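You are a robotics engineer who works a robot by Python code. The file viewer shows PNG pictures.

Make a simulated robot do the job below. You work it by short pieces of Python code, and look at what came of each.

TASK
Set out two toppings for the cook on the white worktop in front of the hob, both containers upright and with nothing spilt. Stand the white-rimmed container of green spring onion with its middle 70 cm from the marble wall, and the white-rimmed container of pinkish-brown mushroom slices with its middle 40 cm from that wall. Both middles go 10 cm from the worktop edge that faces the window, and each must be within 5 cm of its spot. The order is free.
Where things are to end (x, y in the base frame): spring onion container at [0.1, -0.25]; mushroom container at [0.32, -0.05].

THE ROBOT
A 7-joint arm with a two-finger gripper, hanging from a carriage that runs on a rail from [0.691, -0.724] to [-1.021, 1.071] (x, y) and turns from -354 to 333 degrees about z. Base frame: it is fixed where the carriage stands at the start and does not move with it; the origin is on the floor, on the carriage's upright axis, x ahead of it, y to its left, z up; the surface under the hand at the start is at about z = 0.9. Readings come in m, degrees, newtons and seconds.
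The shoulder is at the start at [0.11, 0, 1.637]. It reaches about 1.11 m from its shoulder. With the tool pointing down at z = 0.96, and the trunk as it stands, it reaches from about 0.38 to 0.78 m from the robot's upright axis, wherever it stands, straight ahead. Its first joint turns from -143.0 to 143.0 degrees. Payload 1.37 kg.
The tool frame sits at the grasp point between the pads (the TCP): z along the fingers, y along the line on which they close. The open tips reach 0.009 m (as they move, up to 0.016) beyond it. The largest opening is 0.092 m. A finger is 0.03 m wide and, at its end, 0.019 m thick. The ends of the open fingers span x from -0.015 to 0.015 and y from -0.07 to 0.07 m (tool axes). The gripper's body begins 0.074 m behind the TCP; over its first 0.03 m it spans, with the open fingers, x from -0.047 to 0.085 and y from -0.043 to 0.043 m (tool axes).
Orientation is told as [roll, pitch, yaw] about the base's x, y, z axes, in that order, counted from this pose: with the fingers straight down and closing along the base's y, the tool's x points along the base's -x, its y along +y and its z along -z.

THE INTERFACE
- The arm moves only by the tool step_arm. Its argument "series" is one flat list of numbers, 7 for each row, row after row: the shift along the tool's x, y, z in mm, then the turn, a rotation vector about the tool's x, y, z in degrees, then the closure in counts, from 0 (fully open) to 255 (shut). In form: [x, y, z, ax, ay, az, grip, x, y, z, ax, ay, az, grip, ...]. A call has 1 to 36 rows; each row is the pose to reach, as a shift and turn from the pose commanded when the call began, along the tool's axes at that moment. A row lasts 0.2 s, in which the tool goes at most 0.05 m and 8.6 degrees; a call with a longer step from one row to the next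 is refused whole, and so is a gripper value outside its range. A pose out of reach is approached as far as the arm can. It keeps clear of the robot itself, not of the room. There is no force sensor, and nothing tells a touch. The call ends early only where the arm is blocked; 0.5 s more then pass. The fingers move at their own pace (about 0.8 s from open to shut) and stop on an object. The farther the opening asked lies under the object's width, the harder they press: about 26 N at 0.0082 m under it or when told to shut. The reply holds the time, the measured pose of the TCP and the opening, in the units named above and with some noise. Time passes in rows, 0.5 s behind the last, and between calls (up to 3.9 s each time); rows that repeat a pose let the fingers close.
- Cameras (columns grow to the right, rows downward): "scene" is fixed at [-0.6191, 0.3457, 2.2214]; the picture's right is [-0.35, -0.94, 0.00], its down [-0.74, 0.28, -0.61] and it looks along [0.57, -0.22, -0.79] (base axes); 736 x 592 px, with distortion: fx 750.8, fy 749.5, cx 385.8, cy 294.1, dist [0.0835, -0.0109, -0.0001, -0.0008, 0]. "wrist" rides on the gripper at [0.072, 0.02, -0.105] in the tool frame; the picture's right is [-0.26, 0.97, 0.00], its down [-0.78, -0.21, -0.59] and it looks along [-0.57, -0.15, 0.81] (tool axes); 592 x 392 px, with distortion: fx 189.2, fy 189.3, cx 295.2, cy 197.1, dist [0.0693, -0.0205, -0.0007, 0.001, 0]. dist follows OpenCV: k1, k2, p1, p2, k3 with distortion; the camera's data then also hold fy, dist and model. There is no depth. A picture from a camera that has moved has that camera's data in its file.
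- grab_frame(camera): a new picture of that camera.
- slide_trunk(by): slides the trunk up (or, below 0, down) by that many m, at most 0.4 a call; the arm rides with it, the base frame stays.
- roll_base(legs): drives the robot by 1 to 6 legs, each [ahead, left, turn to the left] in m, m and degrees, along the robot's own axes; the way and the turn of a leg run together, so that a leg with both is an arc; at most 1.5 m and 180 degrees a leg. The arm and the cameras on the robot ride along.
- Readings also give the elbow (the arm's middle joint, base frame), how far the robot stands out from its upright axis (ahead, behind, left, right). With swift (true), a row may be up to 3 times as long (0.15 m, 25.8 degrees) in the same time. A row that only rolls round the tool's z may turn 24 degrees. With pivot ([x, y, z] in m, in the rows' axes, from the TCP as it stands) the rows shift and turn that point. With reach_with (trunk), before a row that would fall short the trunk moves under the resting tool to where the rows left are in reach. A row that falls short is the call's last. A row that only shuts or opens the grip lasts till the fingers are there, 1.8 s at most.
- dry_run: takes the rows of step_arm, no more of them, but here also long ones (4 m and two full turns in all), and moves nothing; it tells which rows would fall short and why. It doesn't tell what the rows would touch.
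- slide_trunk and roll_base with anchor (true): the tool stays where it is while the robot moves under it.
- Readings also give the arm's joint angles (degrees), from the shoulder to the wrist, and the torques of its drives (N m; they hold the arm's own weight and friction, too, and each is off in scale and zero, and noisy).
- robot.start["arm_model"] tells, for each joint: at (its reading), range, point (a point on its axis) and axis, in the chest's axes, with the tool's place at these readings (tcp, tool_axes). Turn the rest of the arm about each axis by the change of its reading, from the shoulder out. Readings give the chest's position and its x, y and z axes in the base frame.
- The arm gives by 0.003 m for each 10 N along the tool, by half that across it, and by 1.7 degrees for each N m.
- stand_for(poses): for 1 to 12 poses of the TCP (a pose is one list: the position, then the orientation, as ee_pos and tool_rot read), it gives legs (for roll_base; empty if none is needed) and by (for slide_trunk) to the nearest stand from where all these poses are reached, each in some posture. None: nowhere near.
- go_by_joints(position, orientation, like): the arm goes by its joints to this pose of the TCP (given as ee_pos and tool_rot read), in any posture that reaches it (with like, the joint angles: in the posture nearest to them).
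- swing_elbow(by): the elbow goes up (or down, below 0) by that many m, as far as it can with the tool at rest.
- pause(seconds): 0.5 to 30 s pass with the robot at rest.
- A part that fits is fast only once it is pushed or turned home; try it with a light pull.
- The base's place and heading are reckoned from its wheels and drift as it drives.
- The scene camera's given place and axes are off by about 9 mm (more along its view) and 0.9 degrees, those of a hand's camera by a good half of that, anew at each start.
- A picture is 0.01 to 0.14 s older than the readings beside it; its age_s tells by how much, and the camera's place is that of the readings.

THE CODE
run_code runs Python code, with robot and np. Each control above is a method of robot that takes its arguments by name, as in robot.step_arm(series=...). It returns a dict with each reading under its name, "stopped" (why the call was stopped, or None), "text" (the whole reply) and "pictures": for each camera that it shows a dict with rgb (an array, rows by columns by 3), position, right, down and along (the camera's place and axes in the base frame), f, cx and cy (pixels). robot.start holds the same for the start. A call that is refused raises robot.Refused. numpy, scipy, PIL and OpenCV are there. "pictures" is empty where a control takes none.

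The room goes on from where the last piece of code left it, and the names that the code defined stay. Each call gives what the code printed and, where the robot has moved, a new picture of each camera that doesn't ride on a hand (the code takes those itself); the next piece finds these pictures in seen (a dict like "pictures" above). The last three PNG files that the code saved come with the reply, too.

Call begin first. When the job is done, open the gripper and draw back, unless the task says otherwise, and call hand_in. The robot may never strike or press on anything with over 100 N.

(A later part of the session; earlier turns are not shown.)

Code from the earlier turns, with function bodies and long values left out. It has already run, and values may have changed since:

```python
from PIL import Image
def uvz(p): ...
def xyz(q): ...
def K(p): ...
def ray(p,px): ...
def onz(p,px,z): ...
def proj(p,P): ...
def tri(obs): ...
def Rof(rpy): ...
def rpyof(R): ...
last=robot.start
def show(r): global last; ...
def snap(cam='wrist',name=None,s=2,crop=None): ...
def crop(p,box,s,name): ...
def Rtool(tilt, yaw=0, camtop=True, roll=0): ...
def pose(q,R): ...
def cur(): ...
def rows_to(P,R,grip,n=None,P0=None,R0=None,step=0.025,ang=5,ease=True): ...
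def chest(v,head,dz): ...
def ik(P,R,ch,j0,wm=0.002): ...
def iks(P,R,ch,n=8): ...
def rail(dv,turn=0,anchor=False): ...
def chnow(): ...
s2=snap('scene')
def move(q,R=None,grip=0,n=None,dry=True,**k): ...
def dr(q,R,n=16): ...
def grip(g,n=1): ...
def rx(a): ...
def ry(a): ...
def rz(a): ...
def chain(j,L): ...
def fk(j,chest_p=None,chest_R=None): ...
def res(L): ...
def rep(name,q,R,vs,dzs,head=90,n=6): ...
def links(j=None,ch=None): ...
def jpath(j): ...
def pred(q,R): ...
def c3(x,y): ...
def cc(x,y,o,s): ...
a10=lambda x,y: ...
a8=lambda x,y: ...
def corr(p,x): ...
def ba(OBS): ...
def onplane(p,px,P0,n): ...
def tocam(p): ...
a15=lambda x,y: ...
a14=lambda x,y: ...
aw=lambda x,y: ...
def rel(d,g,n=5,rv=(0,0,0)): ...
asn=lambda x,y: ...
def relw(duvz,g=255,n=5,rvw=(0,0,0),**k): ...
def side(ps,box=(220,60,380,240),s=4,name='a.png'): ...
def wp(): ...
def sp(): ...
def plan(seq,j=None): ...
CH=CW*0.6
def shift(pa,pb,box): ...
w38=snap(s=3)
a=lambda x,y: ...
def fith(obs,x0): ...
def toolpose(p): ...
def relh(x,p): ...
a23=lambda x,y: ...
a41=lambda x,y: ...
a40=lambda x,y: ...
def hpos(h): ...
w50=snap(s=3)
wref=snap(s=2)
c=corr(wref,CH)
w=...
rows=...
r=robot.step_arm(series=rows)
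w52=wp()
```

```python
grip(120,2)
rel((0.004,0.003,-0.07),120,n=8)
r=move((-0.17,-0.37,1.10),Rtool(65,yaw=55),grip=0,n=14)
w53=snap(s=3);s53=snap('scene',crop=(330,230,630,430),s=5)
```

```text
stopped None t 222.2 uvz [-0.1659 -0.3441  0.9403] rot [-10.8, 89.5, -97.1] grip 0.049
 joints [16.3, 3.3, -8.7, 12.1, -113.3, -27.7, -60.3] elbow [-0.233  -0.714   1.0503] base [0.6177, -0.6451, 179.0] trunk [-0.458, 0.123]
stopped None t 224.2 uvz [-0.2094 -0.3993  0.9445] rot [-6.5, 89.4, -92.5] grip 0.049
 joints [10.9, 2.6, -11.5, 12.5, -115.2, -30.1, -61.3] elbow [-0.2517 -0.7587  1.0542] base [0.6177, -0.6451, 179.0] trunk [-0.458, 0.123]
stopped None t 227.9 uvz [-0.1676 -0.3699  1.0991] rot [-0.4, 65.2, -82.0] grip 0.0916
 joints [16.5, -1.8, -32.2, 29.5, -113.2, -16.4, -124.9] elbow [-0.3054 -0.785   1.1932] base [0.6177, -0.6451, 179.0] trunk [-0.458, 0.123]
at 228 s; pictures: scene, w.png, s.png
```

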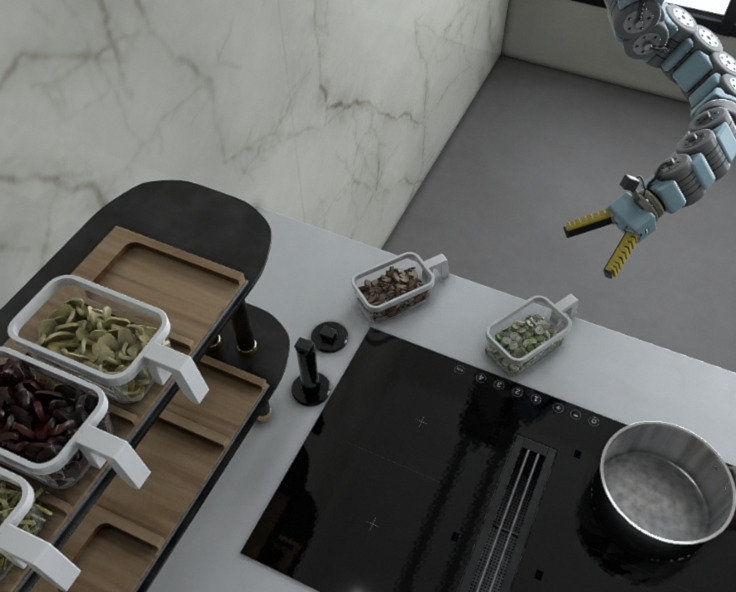

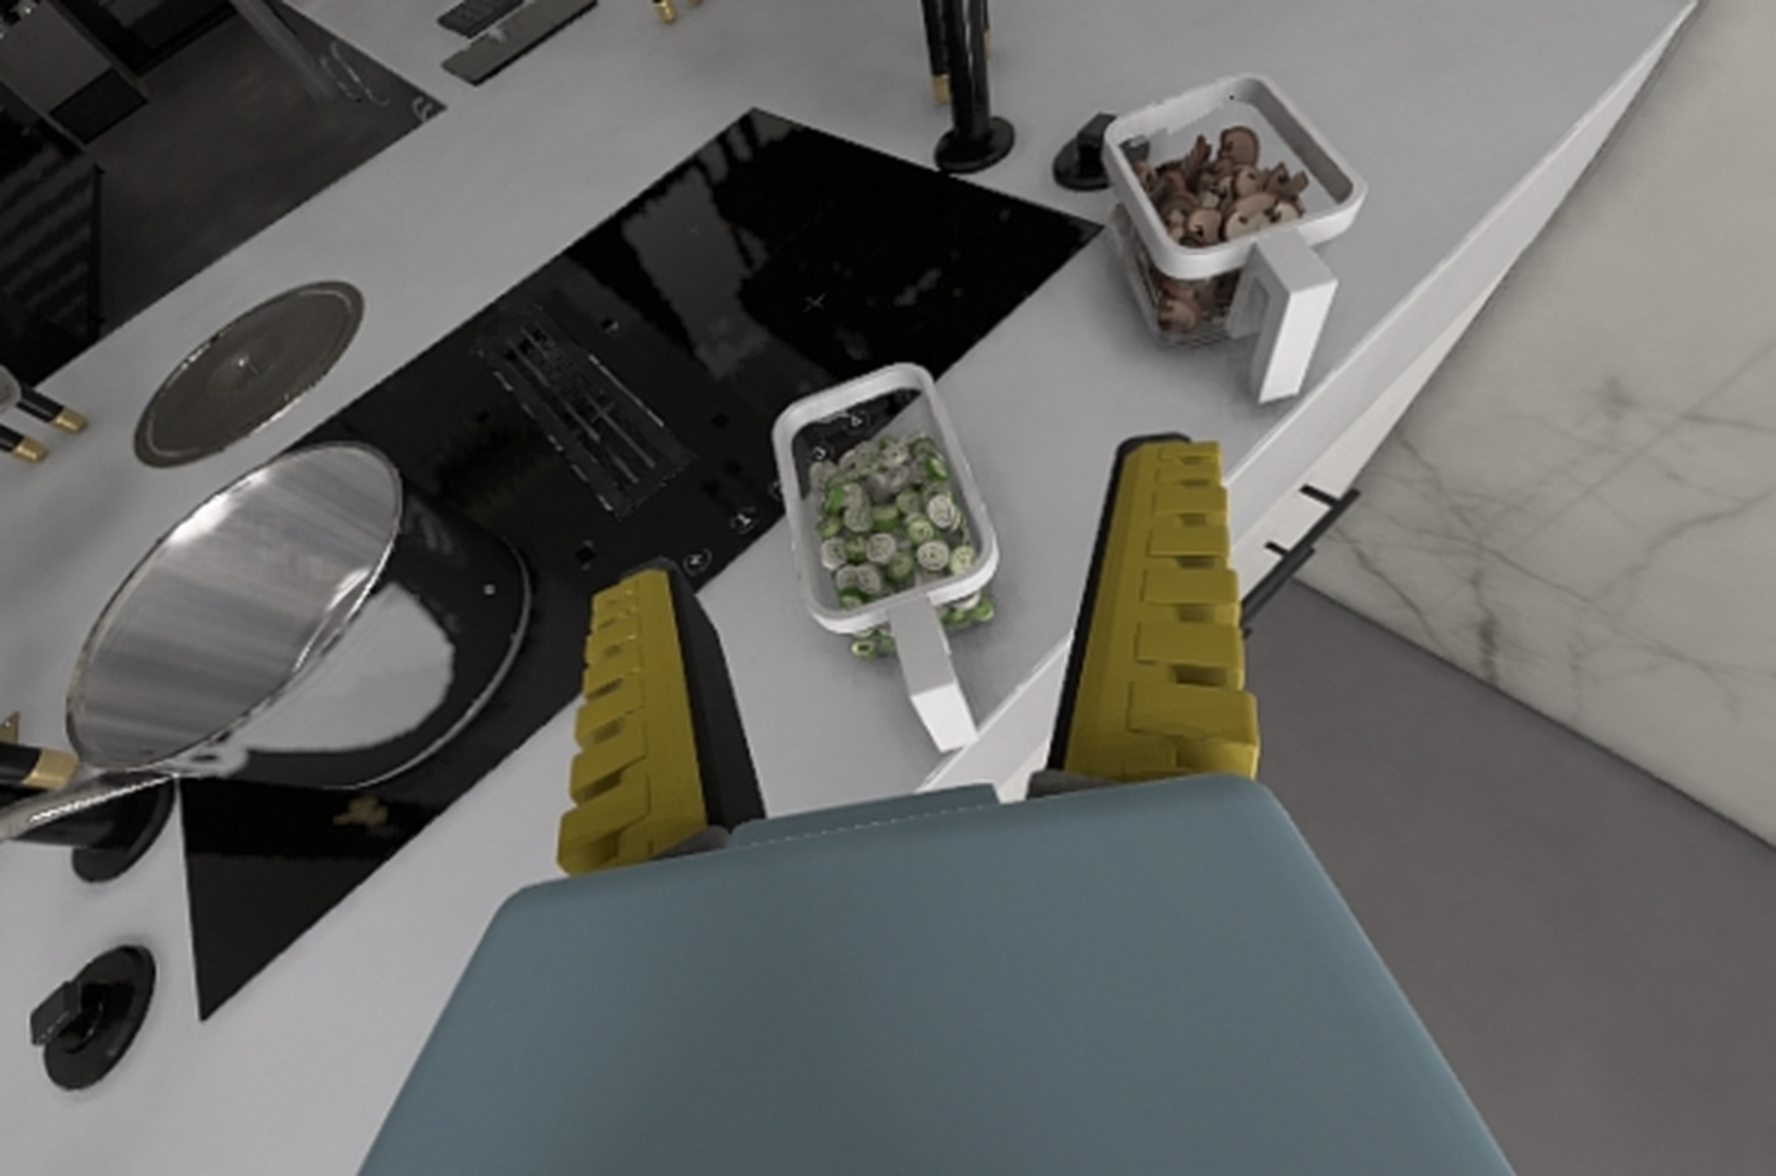

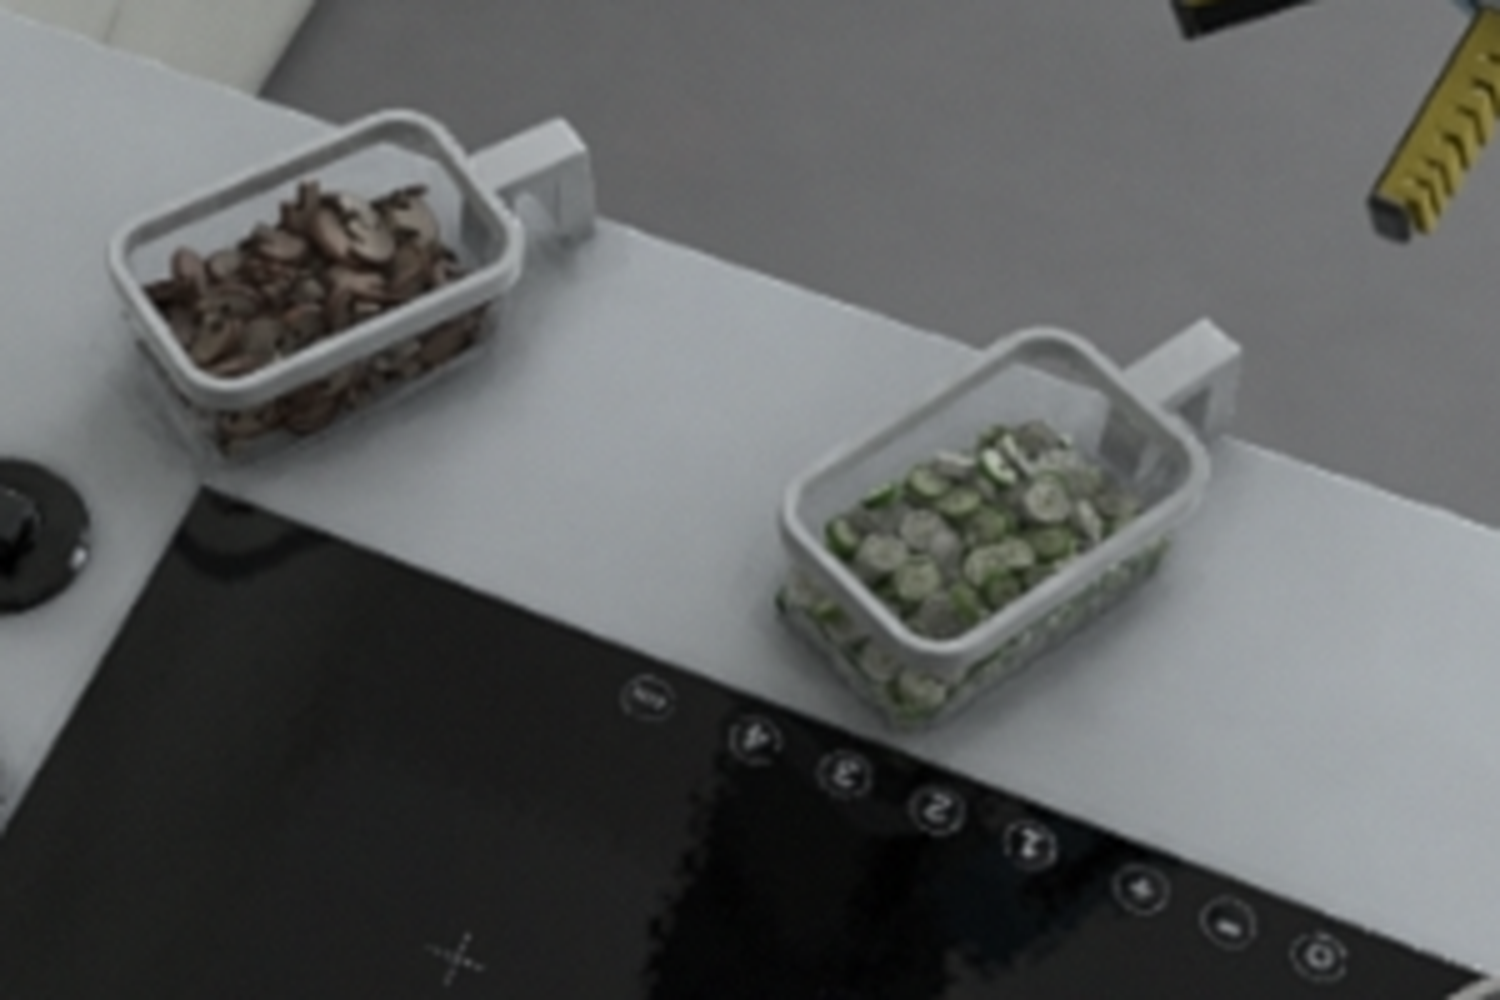

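```python
c=corr(w53,CH)
ed=[uvz(onz(c,c3(*a),0.9)) for a in [(985,725),(1300,395)]];print('edge',ed)
for n,ps in [('onion',[(778,414),(922,364),(995,558),(822,615)]),('mush',[(1107,125),(1257,73),(1365,195),(1175,258)])]:
    pts=np.array([uvz(onz(c,c3(*a),0.975)) for a in ps]);m=pts.mean(0)
    print(n,'xy',xyz(m)[:2],'wall',0.597-m[0],'edge',m[1]-ed[0][1])
a=lambda x,y:cc(x,y,(330,230),5)
for n,ps in [('onion',[(780,510),(1048,325),(1208,475),(940,658)]),('mush',[(108,250),(402,108),(522,248),(218,390)])]:
    m=np.mean([uvz(onz(s53,a(*p),0.975)) for p in ps],0);print('scene',n,xyz(m)[:2])
r=move((-0.12,-0.36,1.22),Rtool(70,yaw=50),grip=0,n=10)
show(robot.pause(seconds=2))
sf=sp();w54=snap(s=3)
Image.fromarray(np.hstack([s2['rgb'],sf['rgb']])).resize((2208,888),Image.LANCZOS).save('a.png')
```

```text
edge [array([-0.1568, -0.3624,  0.9   ]), array([ 0.1193, -0.3557,  0.9   ])]
onion xy [ 0.0902 -0.2533] wall 0.7065862469606677 edge 0.11683935605867435
mush xy [ 0.2951 -0.0511] wall 0.41872558233488727 edge 0.12174059469366788
scene onion [ 0.0998 -0.2361]
scene mush [ 0.3154 -0.0238]
stopped None t 230.4 uvz [-0.1215 -0.362   1.22  ] rot [-0.1, 69.6, -86.1] grip 0.0916
 joints [6.5, 2.0, -27.8, 34.5, -107.7, -19.8, -145.2] elbow [-0.315  -0.7467  1.2191] base [0.6177, -0.6451, 179.0] trunk [-0.458, 0.123]
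stopped None t 232.4 uvz [-0.1215 -0.362   1.2199] rot [-0.2, 69.9, -86.2] grip 0.0916
 joints [6.5, 2.0, -27.8, 34.4, -107.7, -19.8, -145.1] elbow [-0.315  -0.7467  1.2191] base [0.6177, -0.6451, 179.0] trunk [-0.458, 0.123]
at 232 s; pictures: scene, w.png
```

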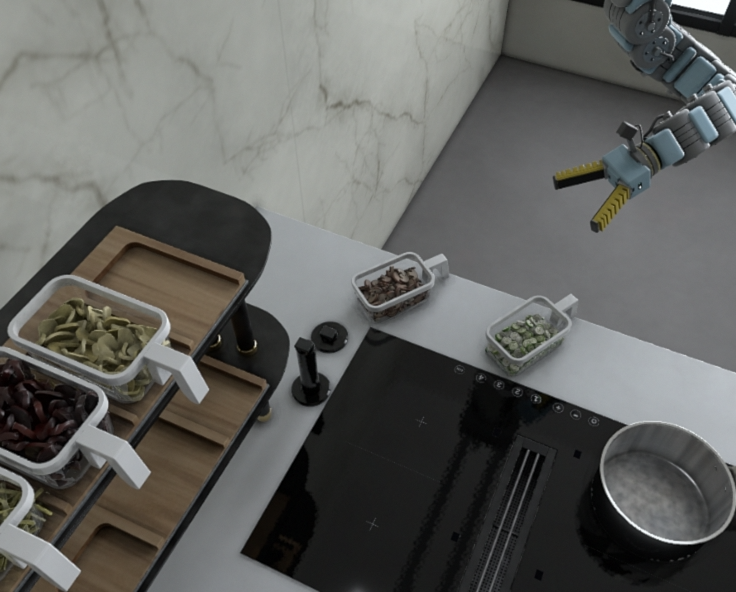

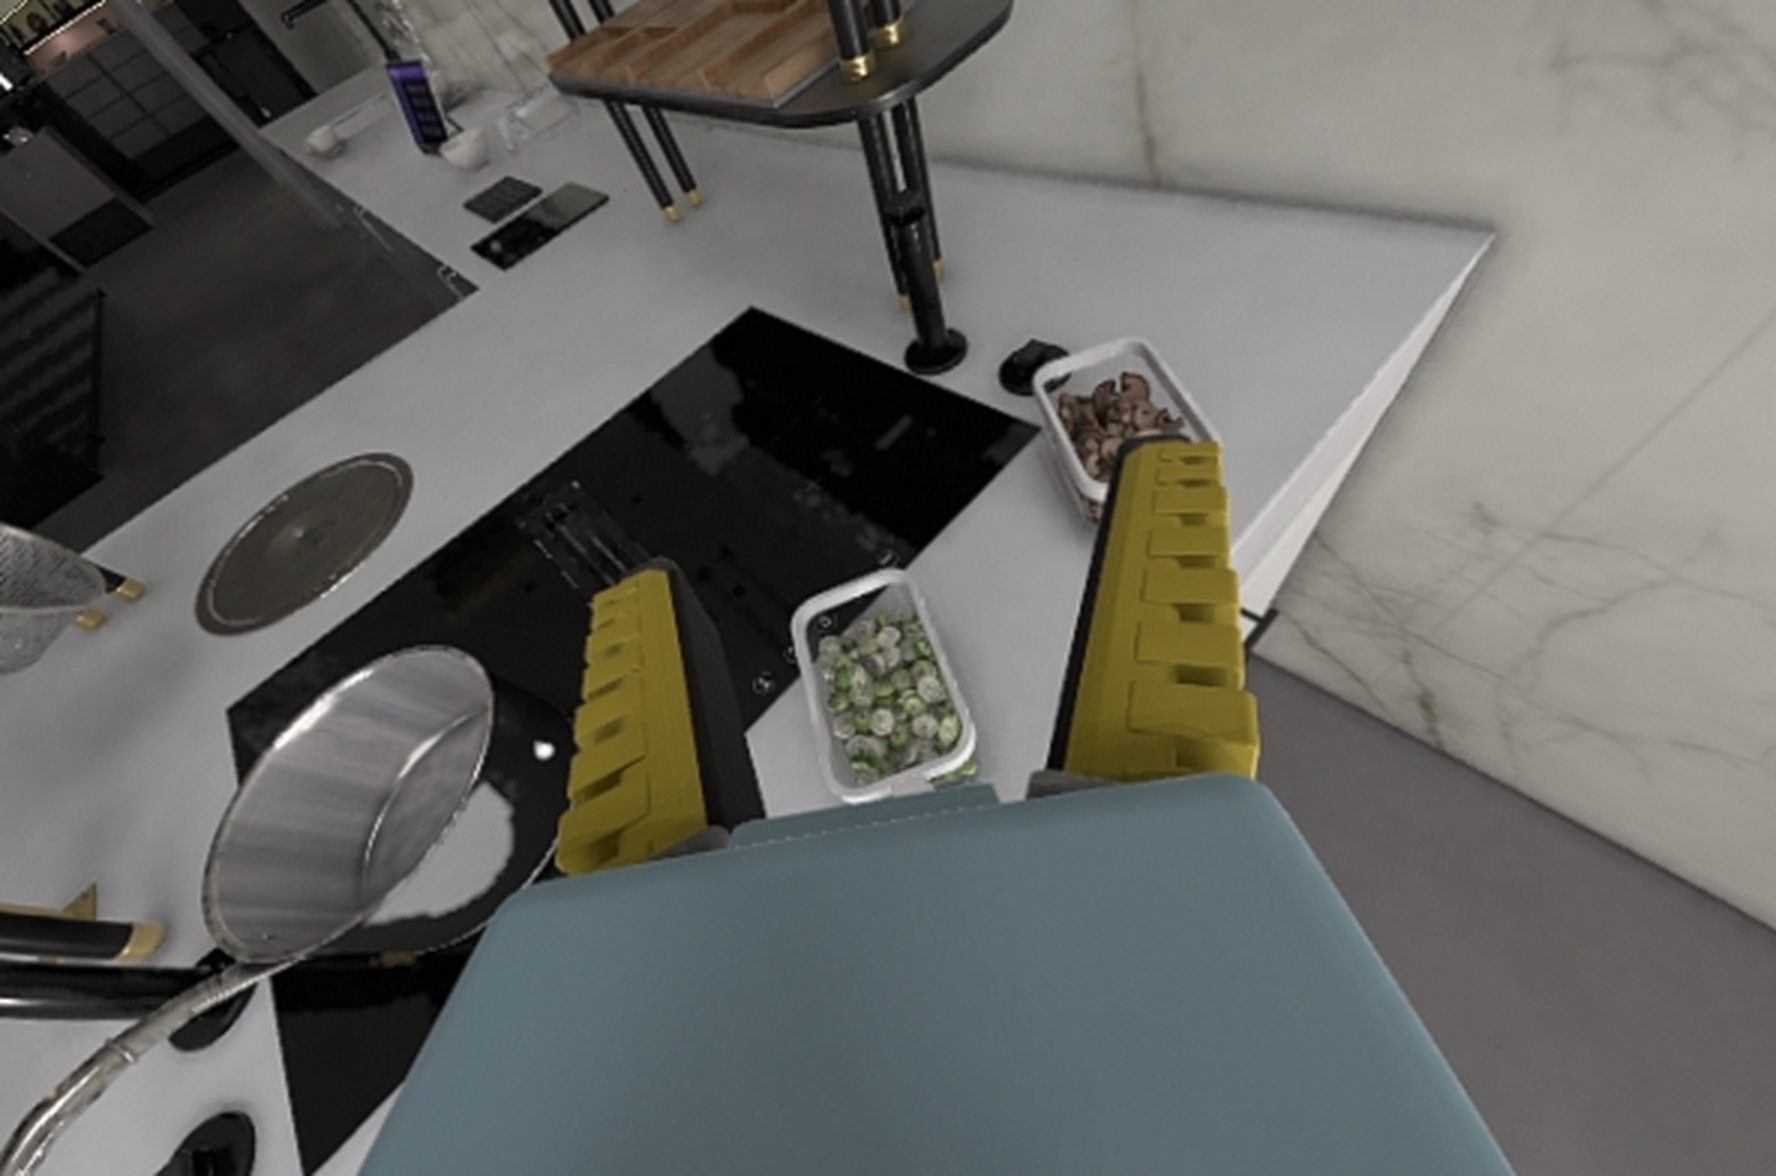

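Request:
hand_in()

```text
Handed in.
```

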